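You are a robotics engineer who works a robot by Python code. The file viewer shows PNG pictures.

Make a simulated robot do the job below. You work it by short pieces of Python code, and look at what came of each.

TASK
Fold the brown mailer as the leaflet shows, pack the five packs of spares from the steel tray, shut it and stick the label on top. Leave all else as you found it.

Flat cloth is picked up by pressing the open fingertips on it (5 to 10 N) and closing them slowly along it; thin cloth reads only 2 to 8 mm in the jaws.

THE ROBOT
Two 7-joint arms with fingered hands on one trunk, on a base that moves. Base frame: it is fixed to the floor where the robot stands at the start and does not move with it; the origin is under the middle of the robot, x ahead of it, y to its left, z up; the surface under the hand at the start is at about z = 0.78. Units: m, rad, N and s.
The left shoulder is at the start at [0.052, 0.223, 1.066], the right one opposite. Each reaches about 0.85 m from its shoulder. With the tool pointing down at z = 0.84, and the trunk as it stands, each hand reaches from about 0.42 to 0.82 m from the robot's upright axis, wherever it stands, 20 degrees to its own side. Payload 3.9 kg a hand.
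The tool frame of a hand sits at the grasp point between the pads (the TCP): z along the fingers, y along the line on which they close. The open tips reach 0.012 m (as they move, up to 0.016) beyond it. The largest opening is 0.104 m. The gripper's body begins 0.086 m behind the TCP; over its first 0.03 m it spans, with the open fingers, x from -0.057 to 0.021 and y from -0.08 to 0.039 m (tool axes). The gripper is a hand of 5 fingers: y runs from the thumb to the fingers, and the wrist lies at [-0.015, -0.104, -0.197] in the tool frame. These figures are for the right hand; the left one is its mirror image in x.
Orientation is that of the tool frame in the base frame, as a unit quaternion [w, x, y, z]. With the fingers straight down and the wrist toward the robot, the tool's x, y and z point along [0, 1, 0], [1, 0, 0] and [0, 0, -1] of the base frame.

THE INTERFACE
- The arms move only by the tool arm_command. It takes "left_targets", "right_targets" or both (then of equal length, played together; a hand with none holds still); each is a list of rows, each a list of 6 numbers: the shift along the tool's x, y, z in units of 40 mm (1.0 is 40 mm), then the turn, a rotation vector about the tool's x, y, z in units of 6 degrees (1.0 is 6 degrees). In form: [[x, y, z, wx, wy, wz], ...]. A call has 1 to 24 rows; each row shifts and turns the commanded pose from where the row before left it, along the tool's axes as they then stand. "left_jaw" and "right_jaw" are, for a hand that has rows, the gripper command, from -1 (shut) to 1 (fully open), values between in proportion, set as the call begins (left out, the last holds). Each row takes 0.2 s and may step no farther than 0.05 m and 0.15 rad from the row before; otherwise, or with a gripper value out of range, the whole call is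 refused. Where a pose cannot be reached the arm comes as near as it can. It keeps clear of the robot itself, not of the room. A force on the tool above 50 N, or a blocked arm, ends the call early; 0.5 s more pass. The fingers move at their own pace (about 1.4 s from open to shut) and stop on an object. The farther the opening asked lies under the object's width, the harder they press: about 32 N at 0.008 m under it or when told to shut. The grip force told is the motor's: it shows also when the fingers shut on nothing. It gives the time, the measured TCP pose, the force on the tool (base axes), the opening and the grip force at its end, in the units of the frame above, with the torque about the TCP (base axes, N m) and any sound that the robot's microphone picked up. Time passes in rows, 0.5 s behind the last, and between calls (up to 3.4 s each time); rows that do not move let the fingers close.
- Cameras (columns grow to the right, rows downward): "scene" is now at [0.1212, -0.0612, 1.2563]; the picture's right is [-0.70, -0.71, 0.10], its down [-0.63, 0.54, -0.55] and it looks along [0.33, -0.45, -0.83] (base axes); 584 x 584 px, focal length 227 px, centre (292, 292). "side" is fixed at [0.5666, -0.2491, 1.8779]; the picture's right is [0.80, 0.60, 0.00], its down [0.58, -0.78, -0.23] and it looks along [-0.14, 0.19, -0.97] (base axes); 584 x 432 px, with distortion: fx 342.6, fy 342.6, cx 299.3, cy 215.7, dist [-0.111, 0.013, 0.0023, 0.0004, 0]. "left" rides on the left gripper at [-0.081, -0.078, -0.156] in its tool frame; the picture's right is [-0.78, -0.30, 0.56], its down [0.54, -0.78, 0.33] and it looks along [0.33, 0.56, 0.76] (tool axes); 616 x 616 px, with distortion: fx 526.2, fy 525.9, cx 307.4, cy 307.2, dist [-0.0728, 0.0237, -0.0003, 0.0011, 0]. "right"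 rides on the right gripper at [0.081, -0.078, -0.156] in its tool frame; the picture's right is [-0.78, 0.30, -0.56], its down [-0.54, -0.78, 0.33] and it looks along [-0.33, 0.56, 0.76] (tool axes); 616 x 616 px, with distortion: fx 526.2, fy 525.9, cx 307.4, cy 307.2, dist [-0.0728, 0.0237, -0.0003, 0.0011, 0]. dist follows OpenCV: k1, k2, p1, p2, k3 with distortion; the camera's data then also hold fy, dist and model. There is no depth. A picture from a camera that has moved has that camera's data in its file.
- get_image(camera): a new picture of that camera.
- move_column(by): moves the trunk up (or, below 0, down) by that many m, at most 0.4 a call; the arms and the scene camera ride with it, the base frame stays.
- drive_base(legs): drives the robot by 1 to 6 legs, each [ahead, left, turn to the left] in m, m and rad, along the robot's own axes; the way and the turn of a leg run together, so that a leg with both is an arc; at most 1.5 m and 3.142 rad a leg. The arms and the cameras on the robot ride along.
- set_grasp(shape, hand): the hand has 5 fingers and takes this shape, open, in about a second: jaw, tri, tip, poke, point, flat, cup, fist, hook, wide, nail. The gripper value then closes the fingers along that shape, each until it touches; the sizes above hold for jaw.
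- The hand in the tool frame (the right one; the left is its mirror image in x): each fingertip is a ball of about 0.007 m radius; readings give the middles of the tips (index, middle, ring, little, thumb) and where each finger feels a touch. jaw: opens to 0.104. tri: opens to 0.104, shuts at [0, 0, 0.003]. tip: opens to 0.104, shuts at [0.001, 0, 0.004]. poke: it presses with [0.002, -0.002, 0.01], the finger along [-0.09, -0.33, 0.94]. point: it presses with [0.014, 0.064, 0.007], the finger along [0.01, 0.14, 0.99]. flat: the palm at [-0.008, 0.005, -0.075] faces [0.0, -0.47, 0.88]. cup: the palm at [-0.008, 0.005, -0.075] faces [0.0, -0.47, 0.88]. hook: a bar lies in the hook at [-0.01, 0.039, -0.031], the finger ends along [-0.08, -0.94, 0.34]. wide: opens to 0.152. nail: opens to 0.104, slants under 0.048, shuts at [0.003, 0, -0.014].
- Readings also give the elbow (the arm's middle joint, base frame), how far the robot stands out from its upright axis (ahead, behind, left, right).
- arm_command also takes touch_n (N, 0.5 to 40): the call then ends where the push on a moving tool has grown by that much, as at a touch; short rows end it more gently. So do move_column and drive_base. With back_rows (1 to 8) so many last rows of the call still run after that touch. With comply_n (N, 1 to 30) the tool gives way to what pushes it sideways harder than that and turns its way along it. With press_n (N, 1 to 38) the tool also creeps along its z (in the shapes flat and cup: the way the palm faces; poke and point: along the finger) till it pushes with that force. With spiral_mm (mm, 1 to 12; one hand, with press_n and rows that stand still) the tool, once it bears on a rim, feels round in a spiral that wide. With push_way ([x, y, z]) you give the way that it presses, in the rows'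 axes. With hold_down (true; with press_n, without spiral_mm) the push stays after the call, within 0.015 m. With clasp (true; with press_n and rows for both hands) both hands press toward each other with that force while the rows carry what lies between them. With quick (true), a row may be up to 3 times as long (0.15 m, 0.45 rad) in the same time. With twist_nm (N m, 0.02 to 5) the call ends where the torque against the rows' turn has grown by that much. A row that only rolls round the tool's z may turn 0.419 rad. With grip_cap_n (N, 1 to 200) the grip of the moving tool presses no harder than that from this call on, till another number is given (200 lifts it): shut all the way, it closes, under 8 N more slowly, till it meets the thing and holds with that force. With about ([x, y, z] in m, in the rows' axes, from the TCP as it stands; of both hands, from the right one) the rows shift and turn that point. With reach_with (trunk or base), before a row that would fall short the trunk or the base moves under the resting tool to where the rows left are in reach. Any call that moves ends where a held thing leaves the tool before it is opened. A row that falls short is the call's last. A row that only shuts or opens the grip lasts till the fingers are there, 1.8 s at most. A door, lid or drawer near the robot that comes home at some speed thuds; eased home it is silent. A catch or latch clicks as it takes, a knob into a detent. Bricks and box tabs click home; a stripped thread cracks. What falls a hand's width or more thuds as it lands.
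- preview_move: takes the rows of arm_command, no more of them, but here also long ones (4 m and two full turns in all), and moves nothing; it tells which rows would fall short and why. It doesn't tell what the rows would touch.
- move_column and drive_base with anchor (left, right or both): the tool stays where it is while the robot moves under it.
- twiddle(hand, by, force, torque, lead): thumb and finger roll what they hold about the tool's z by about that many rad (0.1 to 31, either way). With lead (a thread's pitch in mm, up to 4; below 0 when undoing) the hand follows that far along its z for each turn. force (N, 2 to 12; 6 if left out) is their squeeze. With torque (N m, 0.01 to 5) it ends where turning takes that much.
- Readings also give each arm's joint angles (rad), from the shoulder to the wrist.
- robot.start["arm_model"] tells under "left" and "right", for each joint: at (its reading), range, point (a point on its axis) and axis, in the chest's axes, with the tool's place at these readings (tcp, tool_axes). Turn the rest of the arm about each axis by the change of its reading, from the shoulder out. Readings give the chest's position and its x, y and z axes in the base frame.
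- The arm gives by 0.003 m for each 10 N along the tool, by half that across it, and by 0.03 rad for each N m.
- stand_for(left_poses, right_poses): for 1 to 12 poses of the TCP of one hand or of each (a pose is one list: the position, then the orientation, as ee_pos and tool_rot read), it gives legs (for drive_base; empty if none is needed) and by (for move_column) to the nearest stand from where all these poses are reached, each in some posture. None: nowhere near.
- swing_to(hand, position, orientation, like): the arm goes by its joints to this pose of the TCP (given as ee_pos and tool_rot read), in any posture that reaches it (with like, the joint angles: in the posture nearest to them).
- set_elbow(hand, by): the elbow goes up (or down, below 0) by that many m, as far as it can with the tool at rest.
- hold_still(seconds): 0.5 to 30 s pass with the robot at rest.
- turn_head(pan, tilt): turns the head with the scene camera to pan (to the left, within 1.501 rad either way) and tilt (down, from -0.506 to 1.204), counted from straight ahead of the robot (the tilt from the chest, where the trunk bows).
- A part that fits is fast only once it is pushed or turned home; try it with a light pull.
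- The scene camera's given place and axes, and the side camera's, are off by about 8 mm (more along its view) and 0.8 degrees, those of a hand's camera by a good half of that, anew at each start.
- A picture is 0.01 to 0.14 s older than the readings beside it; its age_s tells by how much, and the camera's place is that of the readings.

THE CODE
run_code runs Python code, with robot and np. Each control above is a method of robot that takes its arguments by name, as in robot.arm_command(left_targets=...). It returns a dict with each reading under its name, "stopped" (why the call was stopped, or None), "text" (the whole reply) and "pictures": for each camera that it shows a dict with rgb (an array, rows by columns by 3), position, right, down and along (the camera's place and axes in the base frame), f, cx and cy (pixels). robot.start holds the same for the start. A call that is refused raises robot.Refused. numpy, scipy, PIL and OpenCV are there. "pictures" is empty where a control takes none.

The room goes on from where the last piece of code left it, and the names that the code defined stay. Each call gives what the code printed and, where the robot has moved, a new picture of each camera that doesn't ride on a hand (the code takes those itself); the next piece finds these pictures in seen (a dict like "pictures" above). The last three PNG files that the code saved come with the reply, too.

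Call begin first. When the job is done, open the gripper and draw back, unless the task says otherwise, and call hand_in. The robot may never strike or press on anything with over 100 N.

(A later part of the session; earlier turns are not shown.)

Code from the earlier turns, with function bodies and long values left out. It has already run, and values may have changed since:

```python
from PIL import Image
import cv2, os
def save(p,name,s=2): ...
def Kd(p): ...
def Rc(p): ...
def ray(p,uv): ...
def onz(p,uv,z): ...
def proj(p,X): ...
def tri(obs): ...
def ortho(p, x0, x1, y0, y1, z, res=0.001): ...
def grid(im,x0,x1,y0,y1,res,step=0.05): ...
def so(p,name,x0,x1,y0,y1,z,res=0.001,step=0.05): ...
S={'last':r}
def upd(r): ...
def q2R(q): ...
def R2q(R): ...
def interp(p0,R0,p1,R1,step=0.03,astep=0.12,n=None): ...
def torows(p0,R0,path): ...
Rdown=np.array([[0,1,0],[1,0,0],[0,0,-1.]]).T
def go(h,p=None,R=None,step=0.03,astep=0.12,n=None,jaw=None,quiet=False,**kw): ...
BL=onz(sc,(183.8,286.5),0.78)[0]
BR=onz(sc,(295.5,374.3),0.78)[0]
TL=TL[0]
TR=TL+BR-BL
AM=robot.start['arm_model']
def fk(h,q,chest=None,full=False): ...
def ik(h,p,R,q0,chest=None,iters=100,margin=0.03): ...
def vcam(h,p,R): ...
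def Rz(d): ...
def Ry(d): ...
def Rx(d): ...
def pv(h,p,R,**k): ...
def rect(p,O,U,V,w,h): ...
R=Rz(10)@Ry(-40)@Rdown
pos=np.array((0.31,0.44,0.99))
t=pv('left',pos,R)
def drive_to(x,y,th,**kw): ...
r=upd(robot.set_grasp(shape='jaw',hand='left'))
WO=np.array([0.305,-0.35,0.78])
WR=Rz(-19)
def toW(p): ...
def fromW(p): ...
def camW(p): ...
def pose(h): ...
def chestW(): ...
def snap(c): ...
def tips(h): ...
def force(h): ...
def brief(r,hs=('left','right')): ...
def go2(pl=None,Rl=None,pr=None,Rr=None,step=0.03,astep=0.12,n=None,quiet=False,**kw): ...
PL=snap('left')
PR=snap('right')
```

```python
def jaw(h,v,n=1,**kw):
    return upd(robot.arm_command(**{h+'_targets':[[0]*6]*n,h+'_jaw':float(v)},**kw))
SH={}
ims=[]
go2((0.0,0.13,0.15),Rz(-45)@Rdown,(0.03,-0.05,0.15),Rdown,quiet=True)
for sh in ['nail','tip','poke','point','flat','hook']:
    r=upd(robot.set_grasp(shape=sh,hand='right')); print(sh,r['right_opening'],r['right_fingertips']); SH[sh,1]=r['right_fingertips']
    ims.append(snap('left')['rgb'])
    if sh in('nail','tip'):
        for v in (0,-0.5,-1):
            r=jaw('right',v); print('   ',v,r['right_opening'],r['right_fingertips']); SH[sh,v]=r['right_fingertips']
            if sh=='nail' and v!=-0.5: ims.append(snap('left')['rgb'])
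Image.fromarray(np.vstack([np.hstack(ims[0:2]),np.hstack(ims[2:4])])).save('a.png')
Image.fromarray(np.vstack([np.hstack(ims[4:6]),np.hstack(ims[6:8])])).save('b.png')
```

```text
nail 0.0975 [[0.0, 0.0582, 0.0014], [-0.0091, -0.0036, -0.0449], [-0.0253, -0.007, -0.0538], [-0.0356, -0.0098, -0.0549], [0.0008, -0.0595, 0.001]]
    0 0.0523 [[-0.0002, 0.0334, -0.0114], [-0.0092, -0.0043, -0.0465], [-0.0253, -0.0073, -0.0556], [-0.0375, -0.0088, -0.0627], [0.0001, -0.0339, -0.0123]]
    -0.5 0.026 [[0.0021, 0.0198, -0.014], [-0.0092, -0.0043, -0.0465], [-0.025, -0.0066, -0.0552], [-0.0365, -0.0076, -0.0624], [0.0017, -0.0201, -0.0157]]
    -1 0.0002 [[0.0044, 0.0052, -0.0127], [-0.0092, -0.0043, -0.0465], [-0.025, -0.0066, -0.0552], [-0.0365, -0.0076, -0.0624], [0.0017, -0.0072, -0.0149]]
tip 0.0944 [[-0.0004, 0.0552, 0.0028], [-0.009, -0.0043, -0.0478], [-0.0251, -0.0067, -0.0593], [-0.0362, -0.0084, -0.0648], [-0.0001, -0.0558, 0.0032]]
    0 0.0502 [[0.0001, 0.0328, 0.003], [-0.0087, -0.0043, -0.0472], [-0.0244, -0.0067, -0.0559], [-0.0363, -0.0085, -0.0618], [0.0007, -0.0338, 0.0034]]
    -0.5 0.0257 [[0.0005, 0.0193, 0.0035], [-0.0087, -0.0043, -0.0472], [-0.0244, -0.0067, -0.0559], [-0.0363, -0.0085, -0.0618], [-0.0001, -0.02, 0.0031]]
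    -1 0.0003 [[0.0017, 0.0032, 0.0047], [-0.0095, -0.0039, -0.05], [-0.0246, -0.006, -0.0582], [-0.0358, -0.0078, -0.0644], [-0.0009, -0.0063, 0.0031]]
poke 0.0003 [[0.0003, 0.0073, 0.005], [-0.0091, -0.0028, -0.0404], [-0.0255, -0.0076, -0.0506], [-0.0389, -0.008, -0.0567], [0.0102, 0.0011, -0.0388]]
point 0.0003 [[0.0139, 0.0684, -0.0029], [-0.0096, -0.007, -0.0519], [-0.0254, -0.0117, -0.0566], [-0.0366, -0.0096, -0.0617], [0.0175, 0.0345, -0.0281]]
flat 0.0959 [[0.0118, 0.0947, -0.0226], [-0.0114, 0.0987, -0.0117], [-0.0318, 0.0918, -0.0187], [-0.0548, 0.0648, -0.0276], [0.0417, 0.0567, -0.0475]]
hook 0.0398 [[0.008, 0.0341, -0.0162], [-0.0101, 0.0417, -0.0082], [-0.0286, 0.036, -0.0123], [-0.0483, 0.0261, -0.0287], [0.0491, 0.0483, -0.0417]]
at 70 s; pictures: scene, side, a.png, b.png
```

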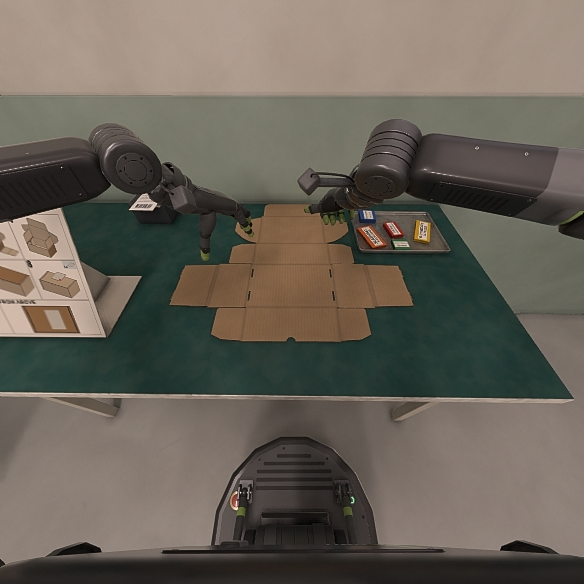

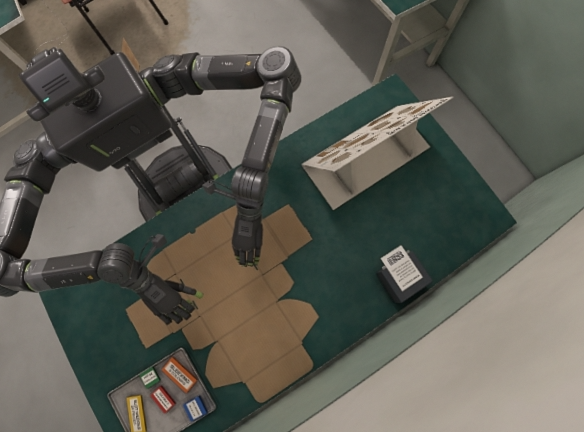

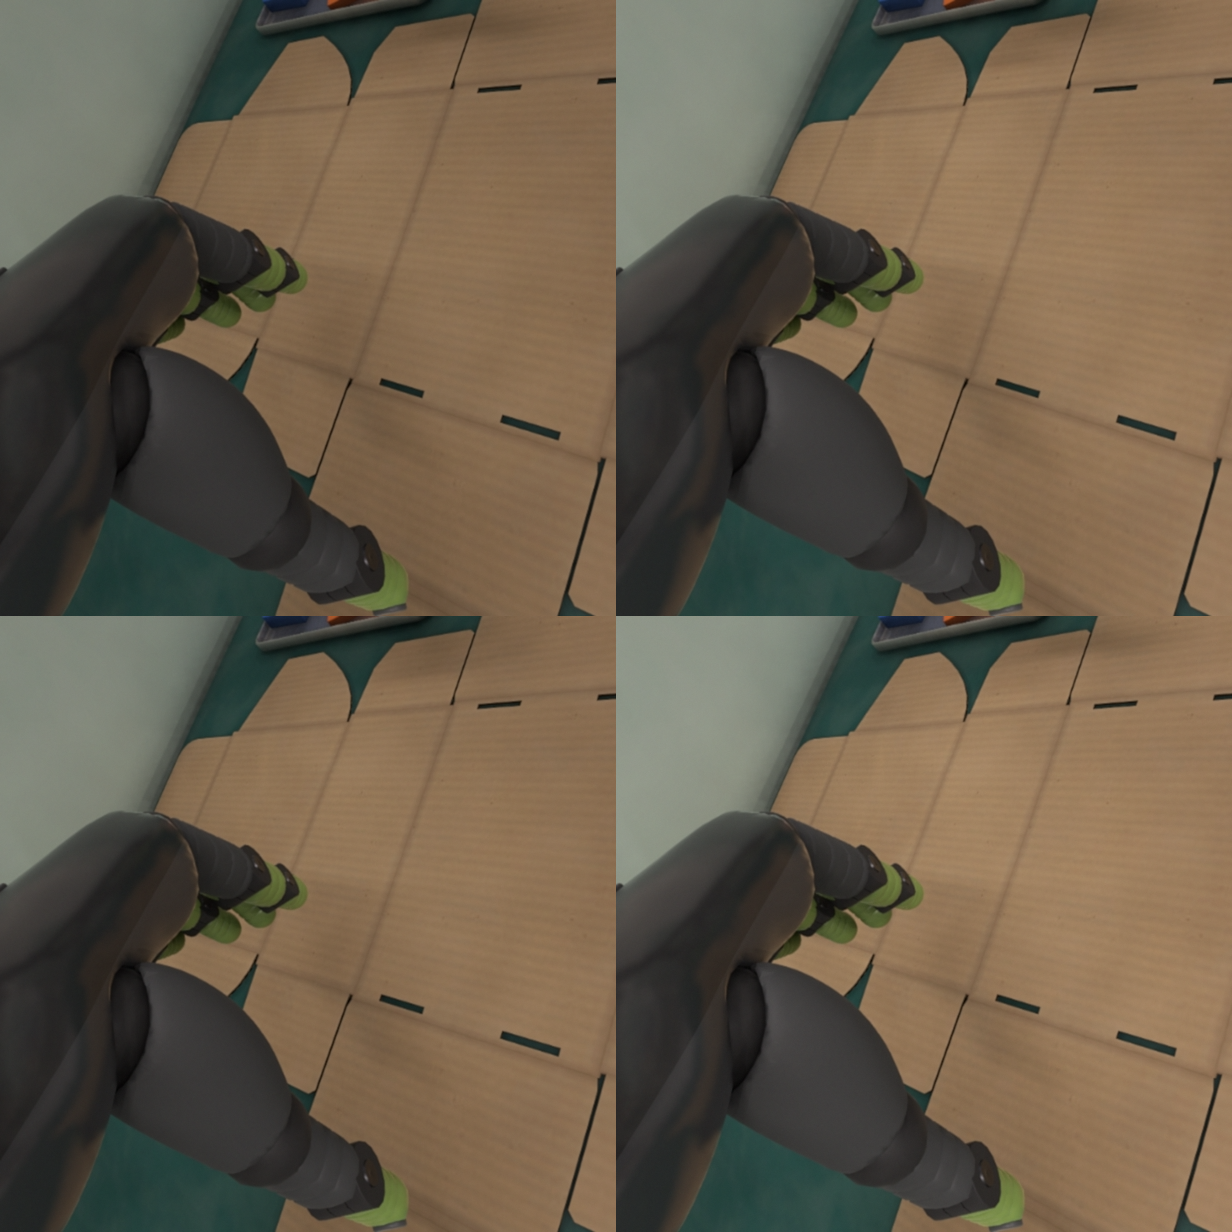

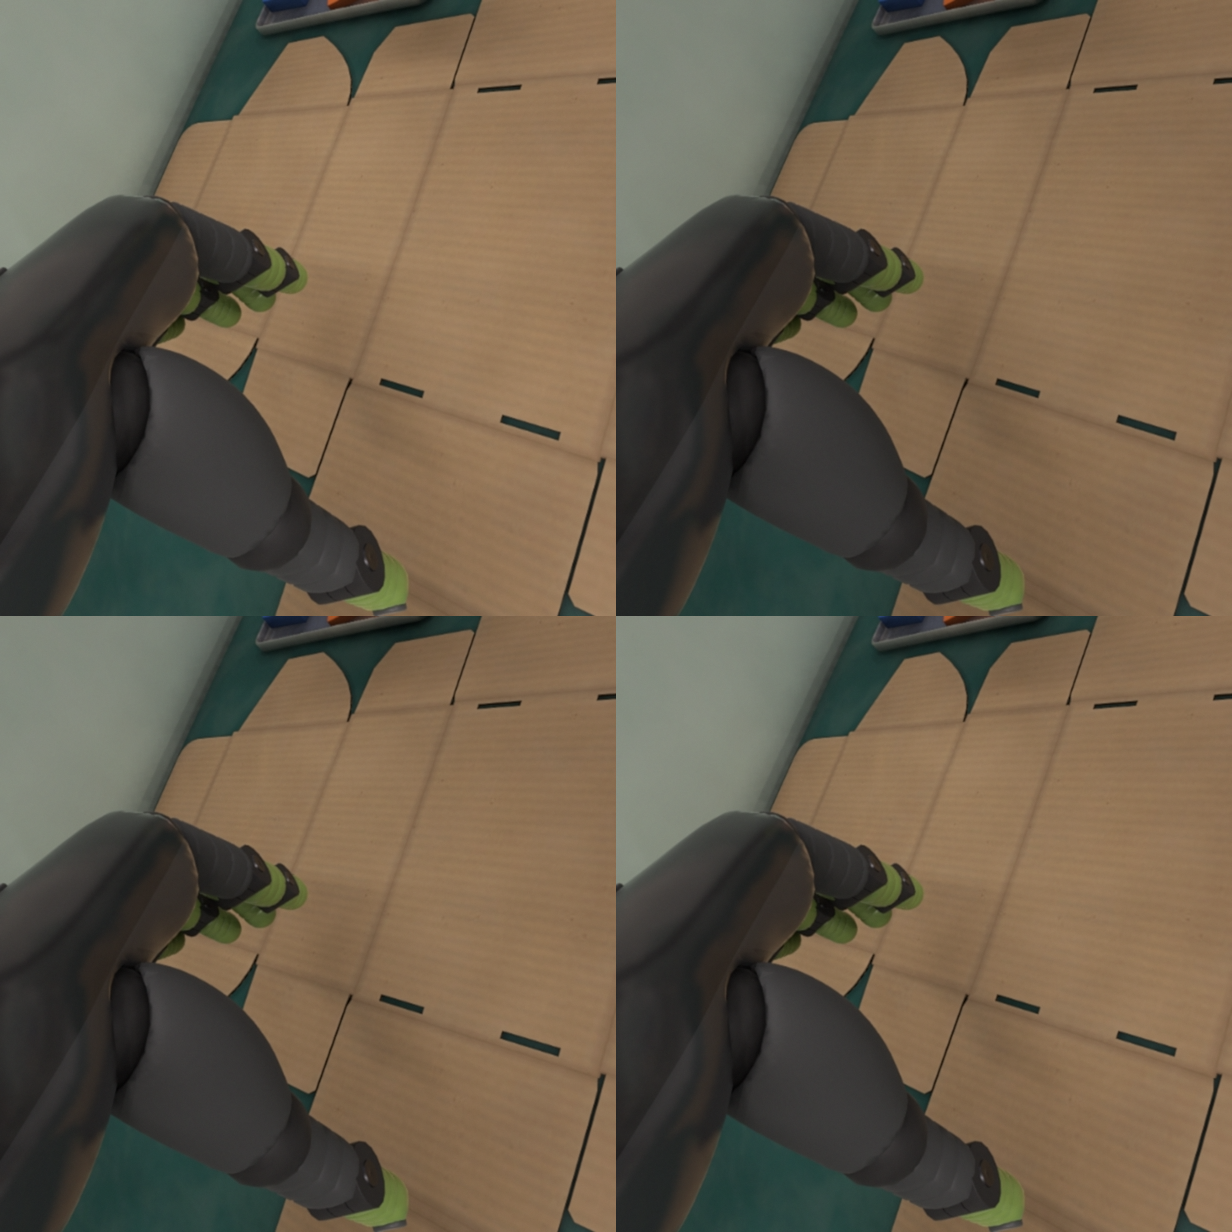

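```python
r=upd(robot.set_grasp(shape='fist',hand='left'))
pr,Rr=pose('right')
for yaw,pit,pos in [(-75,-35,(0.06,0.12,0.14)),(-90,-35,(0.06,0.12,0.14)),(-80,-40,(0.08,0.10,0.14))]:
    R=Rz(yaw)@Ry(pit)@Rdown
    print(proj(vcam('left',np.array(pos),R),[pr,pr+[0,0,0.1],pr+[0.06,0,0],pr+[-0.06,0,0]]).round().tolist()); pv('left',pos,R)
```

```text
[[431.0, 128.0], [333.0, -12.0], [357.0, 179.0], [520.0, 68.0]]
every row is in reach
left fingertips at the last pose, as now bent (base frame): [[0.398, -0.219, 0.964], [0.412, -0.219, 0.962], [0.429, -0.216, 0.961], [0.442, -0.215, 0.964], [0.379, -0.26, 0.949]]
[[362.0, 174.0], [268.0, 51.0], [295.0, 225.0], [436.0, 118.0]]
every row is in reach
left fingertips at the last pose, as now bent (base frame): [[0.408, -0.22, 0.964], [0.421, -0.223, 0.962], [0.438, -0.224, 0.961], [0.451, -0.227, 0.964], [0.379, -0.254, 0.949]]
[[447.0, 154.0], [348.0, 13.0], [369.0, 207.0], [539.0, 91.0]]
every row is in reach
left fingertips at the last pose, as now bent (base frame): [[0.414, -0.241, 0.961], [0.428, -0.242, 0.959], [0.445, -0.24, 0.958], [0.458, -0.24, 0.96], [0.392, -0.281, 0.95]]
at 74 s; pictures: scene, side
```

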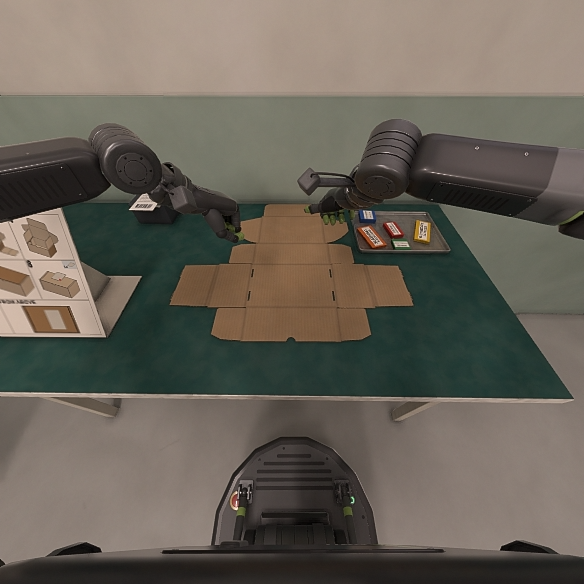

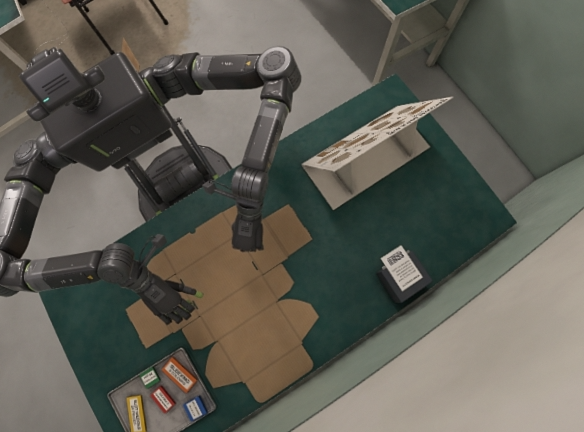

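```python
R=Rz(-85)@Ry(-48)@Rdown
t=pv('left',(0.09,0.09,0.14),R)
go2((0.09,0.09,0.14),R,(0.03,-0.05,0.12),Rdown)
ims=[]; SHP={}
for sh,v in [('nail',None),('nail',-0.2),('nail',-1),('tip',-0.5),('poke',None),('point',None),('flat',None),('jaw',-0.5)]:
    if S['last']['right_shape']!=sh: r=upd(robot.set_grasp(shape=sh,hand='right'))
    if v is not None: jaw('right',v)
    p=snap('left'); SHP[sh,v]=(p,pose('right'),S['last']['right_fingertips'])
    im=p['rgb'].copy()
    for u in proj(p,tips('right')): cv2.circle(im,(int(u[0]),int(u[1])),2,(255,0,0),-1)
    cv2.putText(im,'%s %s'%(sh,v),(220,20),0,0.7,(255,255,0),2)
    ims.append(cv2.resize(im[0:400,200:600],(640,640),interpolation=cv2.INTER_CUBIC))
Image.fromarray(np.vstack([np.hstack(ims[0:2]),np.hstack(ims[2:4])])).save('a.png')
Image.fromarray(np.vstack([np.hstack(ims[4:6]),np.hstack(ims[6:8])])).save('b.png')
```

```text
every row is in reach
left fingertips at the last pose, as now bent (base frame): [[0.425, -0.249, 0.955], [0.439, -0.252, 0.953], [0.456, -0.251, 0.951], [0.469, -0.252, 0.953], [0.399, -0.288, 0.95]]
t=74.5 stop=None
  left p=[0.0084 0.1368 0.1514] F=[-1.2 -0.1  0.1] open=0.0000 grip=0.1 elbow=[-0.28  0.45  0.35]
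  right p=[ 0.0212 -0.0882  0.1543] F=[0.  0.9 0.3] open=0.0398 grip=0.0 elbow=[-0.22 -0.39  0.35]
  >> right hand out of reach, approached as far as the arm can: row 1 (row 1: joint 1, 2 at its end (1 is at the shoulder); short by 0.004 m and 0.017 rad)
at 90 s; pictures: scene, side, a.png, b.png
```

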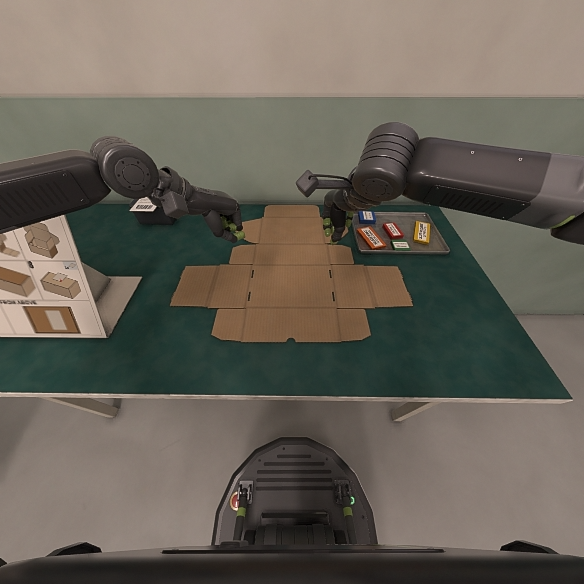

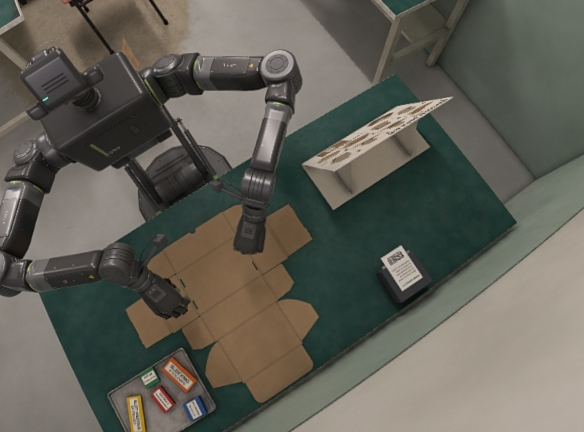

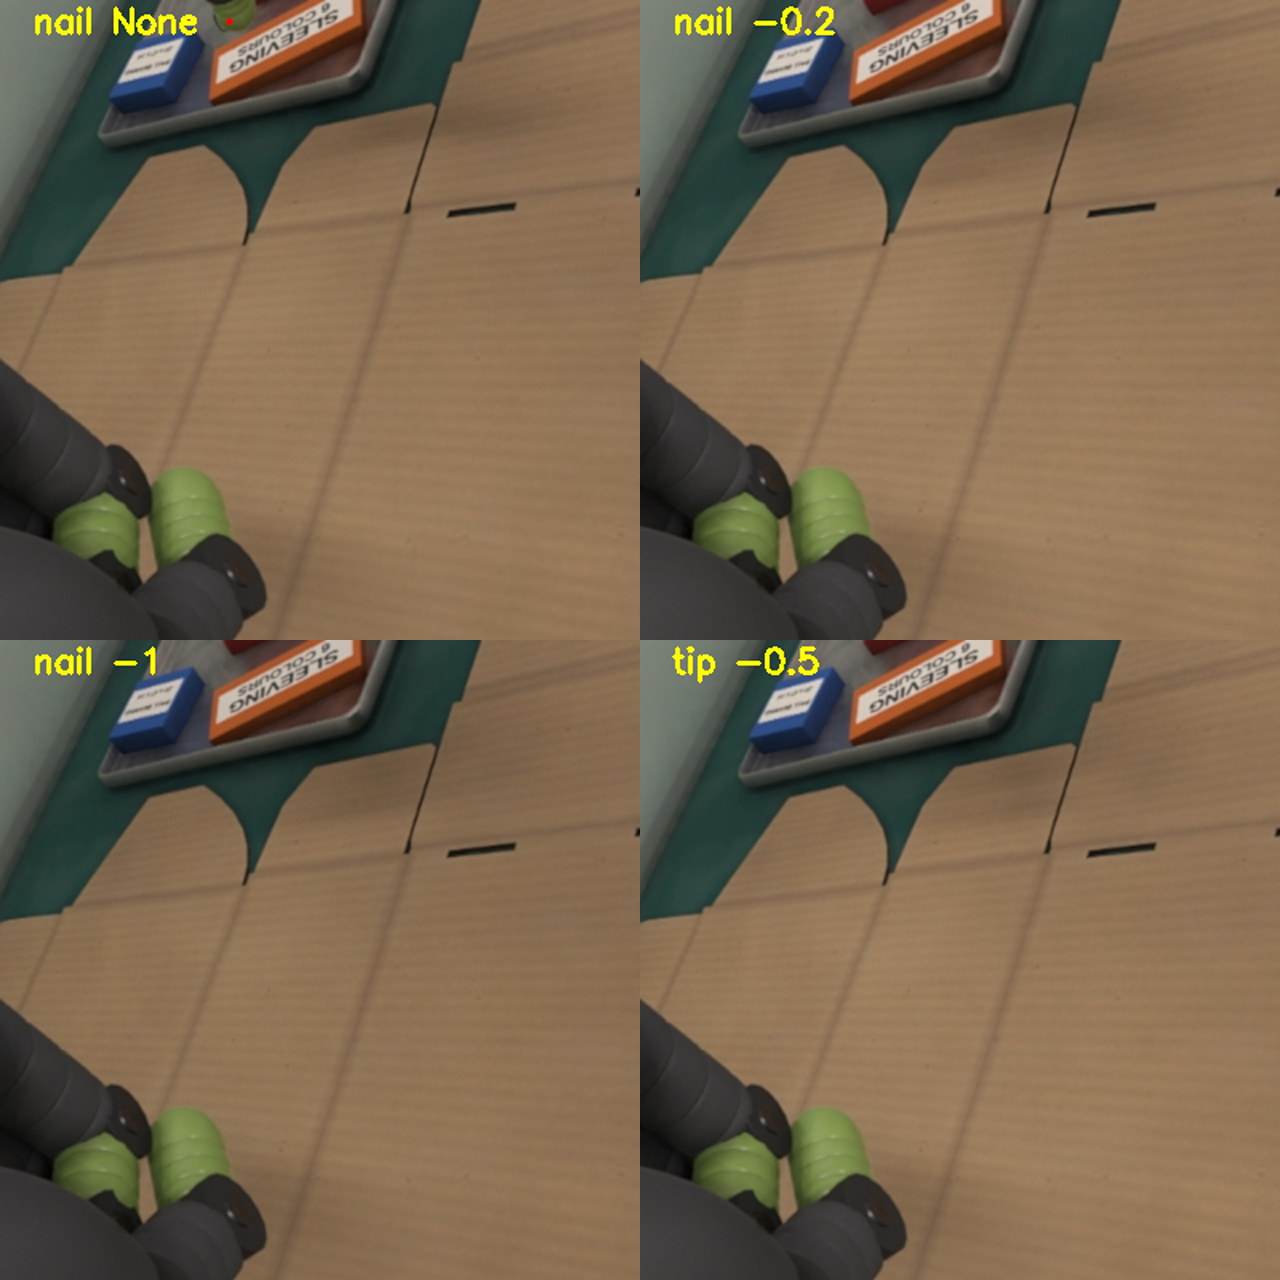

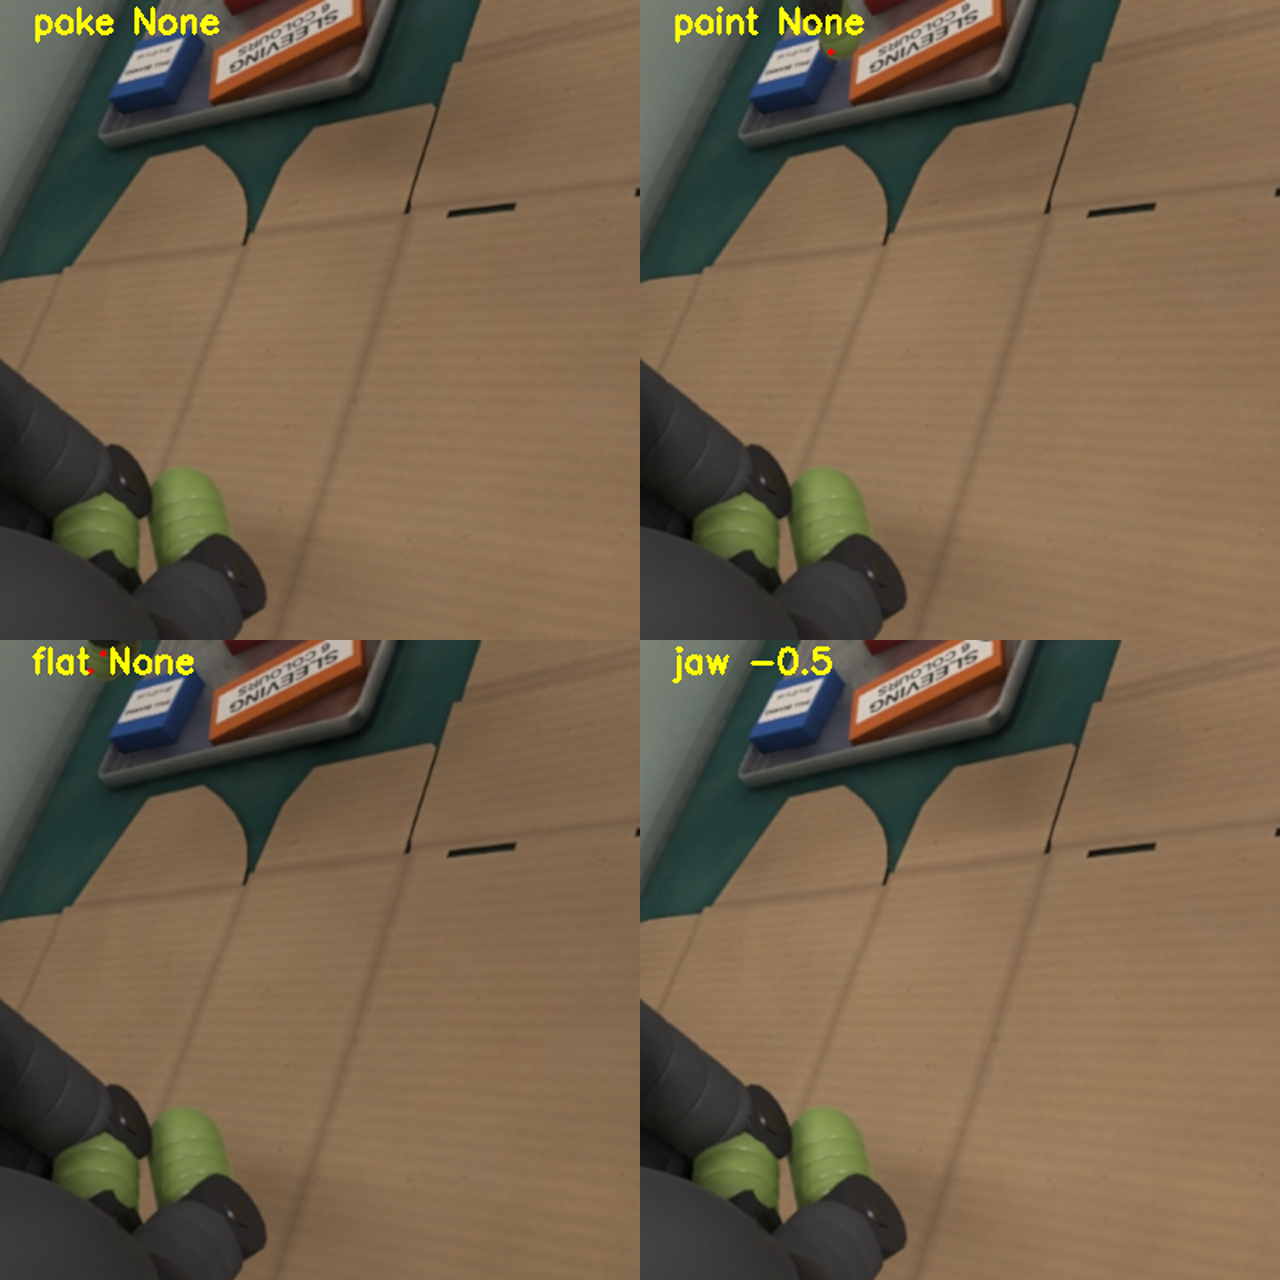

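```python
print(S['last']['left_joint angles'],S['last']['right_joint angles'],S['last']['trunk travel left (down, up)'])
def ikall(h,p,R,n=60,seed=0,chest=None):
    rng=np.random.default_rng(seed); rg=np.array(AM[h]['range']); out=[]
    chest=chestW() if chest is None else chest
    for i in range(n):
        q,e=ik(h,np.array(p,float),R,rng.uniform(rg[:,0],rg[:,1]),chest,iters=60)
        if e<1e-3:
            m=min((q-rg[:,0]).min(),(rg[:,1]-q).min())
            out.append((m,q,fk(h,q,chest,True)[2][3]))
    out.sort(key=lambda a:-a[0]); return out
for h,p in (('right',(0,-0.1,0.05)),('left',(0,0.1,0.05))):
    for m,q,e in ikall(h,p,Rdown)[:25]: print(h,round(m,2),q.round(2),e.round(2))
```

```text
[2.049, 0.84, -1.829, 1.698, 1.836, -0.794, -0.047] [-1.161, 2.56, 1.463, 1.737, 1.223, -1.225, 1.08] [-0.181, 0.21]
right 0.66 [ 1.71  0.61 -1.66  1.85  0.9  -1.31  1.37] [-0.22 -0.39  0.27]
right 0.66 [ 1.78  0.6  -1.75  1.85  0.93 -1.26  1.41] [-0.22 -0.39  0.29]
right 0.61 [ 1.58  0.61 -1.49  1.85  0.84 -1.4   1.29] [-0.22 -0.39  0.24]
right 0.54 [ 1.47  0.59 -1.36  1.85  0.78 -1.47  1.22] [-0.22 -0.39  0.21]
right 0.48 [ 1.38  0.57 -1.23  1.85  0.73 -1.53  1.16] [-0.23 -0.39  0.19]
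right 0.43 [ 1.35  0.56 -1.2   1.85 -2.43  1.55 -2.01] [-0.23 -0.38  0.18]
right 0.39 [ 2.12  0.48 -2.18  1.85  1.07 -0.98  1.61] [-0.22 -0.36  0.38]
right 0.3 [ 1.17  0.48 -0.96  1.85 -2.57  1.66 -2.16] [-0.24 -0.36  0.13]
right 0.26 [ 2.21  0.41 -2.31  1.85  1.11 -0.87  1.67] [-0.22 -0.34  0.41]
right 0.24 [ 2.22  0.4  -2.32  1.85  1.11 -0.86  1.68] [-0.22 -0.34  0.41]
right 0.24 [ 2.23  0.4  -2.33  1.85  1.12 -0.85  1.68] [-0.22 -0.34  0.42]
right 0.17 [ 0.74 -0.23 -0.16  1.85 -0.25 -1.82  0.09] [-0.31 -0.15  0.03]
right 0.14 [ 2.29  0.33 -2.43  1.85 -2.    0.77 -1.4 ] [-0.23 -0.32  0.44]
right 0.06 [ 0.97  0.3  -0.66  1.85 -2.8   1.79 -2.42] [-0.26 -0.31  0.07]
right 0.04 [ 0.95  0.27 -0.63  1.85 -2.83  1.8  -2.44] [-0.26 -0.3   0.07]
right 0.03 [ 0.72 -0.37 -0.05  1.85 -0.38 -1.77 -0.06] [-0.32 -0.11  0.03]
right 0.03 [ 2.36  0.25 -2.54  1.85  1.16 -0.66  1.81] [-0.23 -0.29  0.46]
right 0.03 [ 2.36  0.25 -2.54  1.85 -1.97  0.66 -1.33] [-0.23 -0.29  0.46]
left 0.66 [ 1.71  0.61 -1.65  1.85  0.9  -1.31  1.36] [-0.22  0.39  0.27]
left 0.66 [ 1.79  0.6  -1.75  1.85  0.93 -1.25  1.4 ] [-0.22  0.39  0.29]
left 0.61 [ 1.58  0.61 -1.49  1.85  0.84 -1.4   1.28] [-0.22  0.39  0.24]
left 0.54 [ 1.48  0.6  -1.36  1.85  0.78 -1.47  1.21] [-0.23  0.39  0.21]
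left 0.47 [ 1.37  0.57 -1.22  1.85  0.72 -1.54  1.14] [-0.23  0.38  0.18]
left 0.43 [ 1.35  0.57 -1.2   1.85 -2.43  1.55 -2.01] [-0.23  0.38  0.18]
left 0.39 [ 2.12  0.49 -2.18  1.85  1.07 -0.98  1.6 ] [-0.22  0.36  0.38]
left 0.29 [ 1.17  0.48 -0.95  1.85 -2.57  1.66 -2.17] [-0.24  0.36  0.13]
left 0.26 [ 2.21  0.42 -2.31  1.85  1.11 -0.87  1.66] [-0.22  0.34  0.41]
left 0.24 [ 2.22  0.41 -2.32  1.85  1.11 -0.86  1.67] [-0.22  0.34  0.41]
left 0.23 [ 2.23  0.4  -2.33  1.85  1.12 -0.85  1.67] [-0.22  0.34  0.41]
left 0.17 [ 0.74 -0.23 -0.16  1.85 -0.24 -1.82  0.08] [-0.31  0.14  0.02]
left 0.13 [ 2.3   0.33 -2.44  1.85 -2.    0.76 -1.41] [-0.23  0.32  0.44]
left 0.07 [ 0.97  0.3  -0.66  1.85 -2.8   1.79 -2.42] [-0.26  0.31  0.07]
left 0.03 [ 0.95  0.28 -0.63  1.85 -2.83  1.8  -2.46] [-0.26  0.3   0.07]
left 0.03 [ 0.73 -0.37 -0.04  1.85 -0.38 -1.77 -0.07] [-0.32  0.1   0.03]
left 0.03 [ 2.36  0.26 -2.54  1.85  1.16 -0.67  1.8 ] [-0.23  0.29  0.45]
left 0.03 [ 2.36  0.26 -2.54  1.85 -1.97  0.66 -1.34] [-0.23  0.29  0.45]
at 90 s; pictures: none, as the robot has not moved
```

```python
def swing(h,p,R,like=None):
    a=dict(hand=h,position=[float(v) for v in fromW(p)],orientation=R2q(WR@R))
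    if like is not None: a['like']=[float(v) for v in like]
    r=upd(robot.swing_to(**a)); brief(r,(h,)); print(r[h+'_joint angles']); return r
go('right',(-0.05,-0.45,0.25),Rdown)
print(S['last']['right_joint angles'])
sol=ikall('right',(-0.05,-0.40,0.25),Rdown)
for m,q,e in sol[:6]: print(round(m,2),q.round(2),e.round(2))
try:
    swing('right',(-0.05,-0.40,0.25),Rdown,[1.8,1.1,-1.8,1.9,1.2,-1.0,1.1])
except robot.Refused as e: print(e)
```

```text
t=94.3 stop=None
  right p=[-0.0501 -0.4522  0.2443] F=[-0.1  0.2 -0.7] open=0.0267 grip=0.1 elbow=[-0.43 -0.54  0.34]
[-0.639, 1.792, 1.19, 1.682, 1.569, -1.306, 0.33]
0.62 [-0.27  1.95  0.71  1.77  1.67 -1.15  0.48] [-0.43 -0.53  0.39]
0.53 [ 1.93  1.29 -1.27  1.77  1.43 -1.48  0.47] [-0.39 -0.53  0.31]
0.5 [-0.65  1.86  1.2   1.77  1.55 -1.31  0.49] [-0.42 -0.53  0.35]
0.49 [ 2.48  1.28 -1.92  1.77  1.55 -1.31  0.49] [-0.41 -0.53  0.35]
0.37 [ 2.59  1.27 -2.07  1.77  1.58 -1.27  0.49] [-0.42 -0.53  0.36]
0.37 [-0.01  2.2   0.23  1.77  1.94 -0.86  0.4 ] [-0.45 -0.49  0.47]
t=100.0 stop=None
  right p=[-0.05   -0.4003  0.2509] F=[-0.3 -0.2  0.3] open=0.0267 grip=0.1 elbow=[-0.43 -0.52  0.38]
[-0.143, 1.977, 0.649, 1.77, 1.731, -1.178, 0.468]
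at 100 s; pictures: scene, side
```

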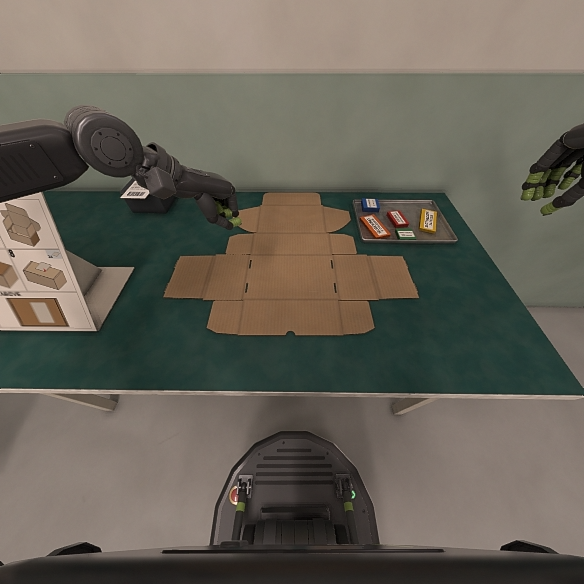

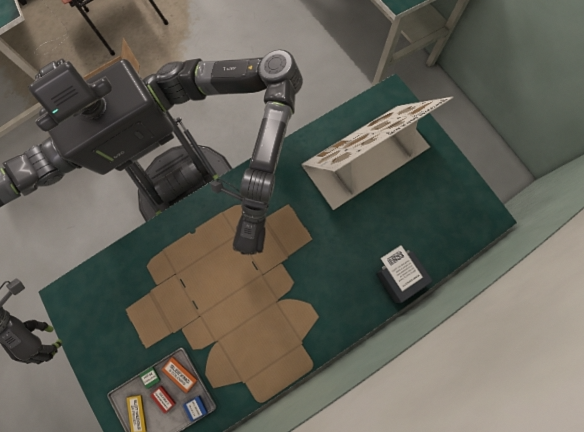

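```python
print(chestW())
tp=(-0.08,-0.52,0.22)
sol=ikall('right',tp,Rdown,n=120)
for m,q,e in sol[:25]: print(round(m,2),q.round(2),e.round(2))
```

```text
(array([-0.5294, -0.0046,  0.2622]), array([[ 0.9822, -0.0017,  0.1878],
       [ 0.0018,  1.    , -0.0003],
       [-0.1878,  0.0006,  0.9822]]))
0.76 [ 0.26  1.8   0.19  1.62  1.76 -1.18  0.1 ] [-0.48 -0.54  0.34]
0.75 [ 0.27  1.81  0.17  1.62  1.77 -1.17  0.1 ] [-0.48 -0.54  0.34]
0.71 [ 0.29  1.85  0.11  1.62  1.82 -1.13  0.09] [-0.48 -0.54  0.35]
0.71 [ 0.04  1.7   0.53  1.62  1.65 -1.3   0.12] [-0.47 -0.55  0.3 ]
0.66 [-0.24  1.66  0.86  1.62  1.6  -1.35  0.12] [-0.46 -0.55  0.29]
0.6 [ 2.34  1.5  -1.68  1.62  1.56 -1.4   0.12] [-0.45 -0.55  0.28]
0.58 [ 2.06  1.5  -1.37  1.62  1.54 -1.42  0.12] [-0.45 -0.55  0.27]
0.54 [ 0.3   2.02 -0.07  1.62  2.02 -0.95  0.01] [-0.49 -0.52  0.4 ]
0.5 [ 0.29  2.07 -0.11  1.62  2.08 -0.91 -0.01] [-0.49 -0.51  0.41]
0.46 [ 0.28  2.11 -0.14  1.62  2.13 -0.88 -0.04] [-0.49 -0.51  0.42]
0.43 [ 0.27  2.14 -0.17  1.62  2.17 -0.85 -0.06] [-0.49 -0.5   0.43]
0.38 [ 2.41 -0.02  1.76  1.62  1.57  1.39  1.55] [-0.23 -0.24  0.45]
0.38 [ 2.41 -0.02  1.75  1.62  1.57  1.39  1.55] [-0.23 -0.24  0.45]
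0.37 [ 2.6   1.5  -1.95  1.62  1.58 -1.38  0.12] [-0.46 -0.55  0.28]
0.36 [ 2.25 -0.04  1.58  1.62  1.73  1.57  1.56] [-0.2  -0.23  0.41]
0.35 [ 2.61  0.04  1.97  1.62 -1.78 -1.16 -1.57] [-0.27 -0.26  0.5 ]
0.35 [ 2.16 -0.03  1.48  1.62  1.81  1.66  1.58] [-0.19 -0.23  0.39]
0.34 [2.63 0.04 1.98 1.62 1.35 1.15 1.58] [-0.27 -0.26  0.5 ]
0.32 [ 2.65  1.49 -2.01  1.62  1.58 -1.38  0.12] [-0.46 -0.55  0.28]
0.31 [-0.84  1.64  1.51  1.62  1.56 -1.41  0.12] [-0.45 -0.55  0.28]
0.31 [ 1.05  1.28 -0.1   1.62  1.29 -1.7   0.08] [-0.4  -0.54  0.21]
0.3 [ 2.11 -0.03  1.43  1.62 -1.28 -1.71 -1.55] [-0.18 -0.24  0.37]
0.3 [ 2.67  1.49 -2.03  1.62  1.58 -1.38  0.12] [-0.46 -0.55  0.29]
0.3 [ 0.23  2.27 -0.27  1.62  2.4  -0.74 -0.2 ] [-0.48 -0.48  0.46]
0.28 [ 2.1  -0.03  1.41  1.62  1.87  1.73  1.6 ] [-0.18 -0.24  0.37]
at 100 s; pictures: none, as the robot has not moved
```

```python
tp=(-0.12,-0.56,0.22)
q,e=ik('right',np.array(tp),Rdown,[0.9,1.35,-0.1,1.62,1.29,-1.6,0.08],chestW()); print(q,e)
go('right',tp,Rdown); print(S['last']['right_joint angles'])
try:
    swing('right',tp,Rdown,q)
except robot.Refused as e: print(e)
```

```text
[ 0.6166  1.4027  0.296   1.5988  1.4083 -1.6507 -0.019 ] 0.00020693720639770942
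t=101.7 stop=None
  right p=[-0.1225 -0.5616  0.2198] F=[-0.7  0.6 -0.6] open=0.0267 grip=0.1 elbow=[-0.48 -0.55  0.25]
[0.113, 1.494, 0.651, 1.614, 1.51, -1.517, -0.003]
t=103.4 stop=None
  right p=[-0.1205 -0.5604  0.221 ] F=[ 0.4 -0.1 -0.5] open=0.0267 grip=0.1 elbow=[-0.46 -0.55  0.22]
[0.592, 1.382, 0.304, 1.611, 1.393, -1.648, -0.012]
at 103 s; pictures: scene, side
```

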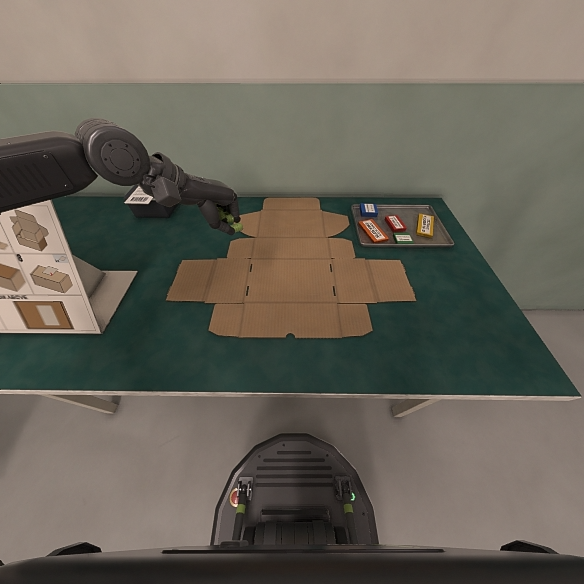

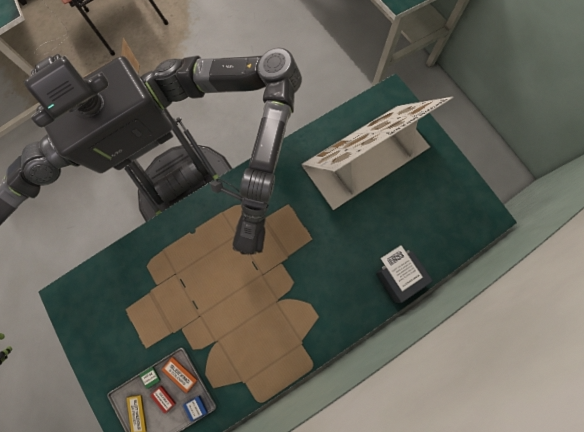

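```python
go('right',(-0.02,-0.35,0.17),Rdown); print(S['last']['right_joint angles'])
go('right',(0.03,-0.05,0.12),Rdown); print(S['last']['right_joint angles'])
R=Rz(-85)@Ry(-48)@Rdown
go('left',(0.09,0.09,0.14),R); print(S['last']['left_joint angles'])
ims=[]; SHP={}
for sh,v in [('nail',None),('nail',-0.2),('nail',-1),('tip',-0.5),('poke',None),('point',None),('flat',None),('jaw',-0.5)]:
    if S['last']['right_shape']!=sh: r=upd(robot.set_grasp(shape=sh,hand='right'))
    if v is not None: jaw('right',v)
    p=snap('left'); SHP[sh,v]=(p,pose('right'),S['last']['right_fingertips'])
    im=p['rgb'].copy()
    for u in proj(p,tips('right')): cv2.circle(im,(int(u[0]),int(u[1])),2,(255,0,0),-1)
    cv2.putText(im,'%s %s'%(sh,v),(220,20),0,0.7,(255,255,0),2)
    ims.append(cv2.resize(im[0:400,200:600],(640,640),interpolation=cv2.INTER_CUBIC))
Image.fromarray(np.vstack([np.hstack(ims[0:2]),np.hstack(ims[2:4])])).save('a.png')
Image.fromarray(np.vstack([np.hstack(ims[4:6]),np.hstack(ims[6:8])])).save('b.png')
```

```text
t=106.2 stop=None
  right p=[-0.0205 -0.3504  0.1687] F=[-0.4 -0.3  0.2] open=0.0267 grip=0.0 elbow=[-0.33 -0.49  0.18]
[1.145, 0.962, -0.424, 1.869, 1.009, -1.712, 0.487]
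t=109.7 stop=None
  right p=[ 0.0325 -0.051   0.1191] F=[-0.1 -0.7 -0.4] open=0.0267 grip=0.1 elbow=[-0.2  -0.29  0.16]
[1.307, 0.257, -0.873, 1.656, 0.55, -1.782, 0.894]
t=111.8 stop=None
  left p=[0.0896 0.0907 0.14  ] F=[ 0.7 -0.3 -0.7] open=0.0000 grip=0.0 elbow=[-0.21  0.35  0.19]
[1.386, 0.461, -0.995, 0.768, 2.522, -1.293, -1.489]
at 127 s; pictures: scene, side, a.png, b.png
```

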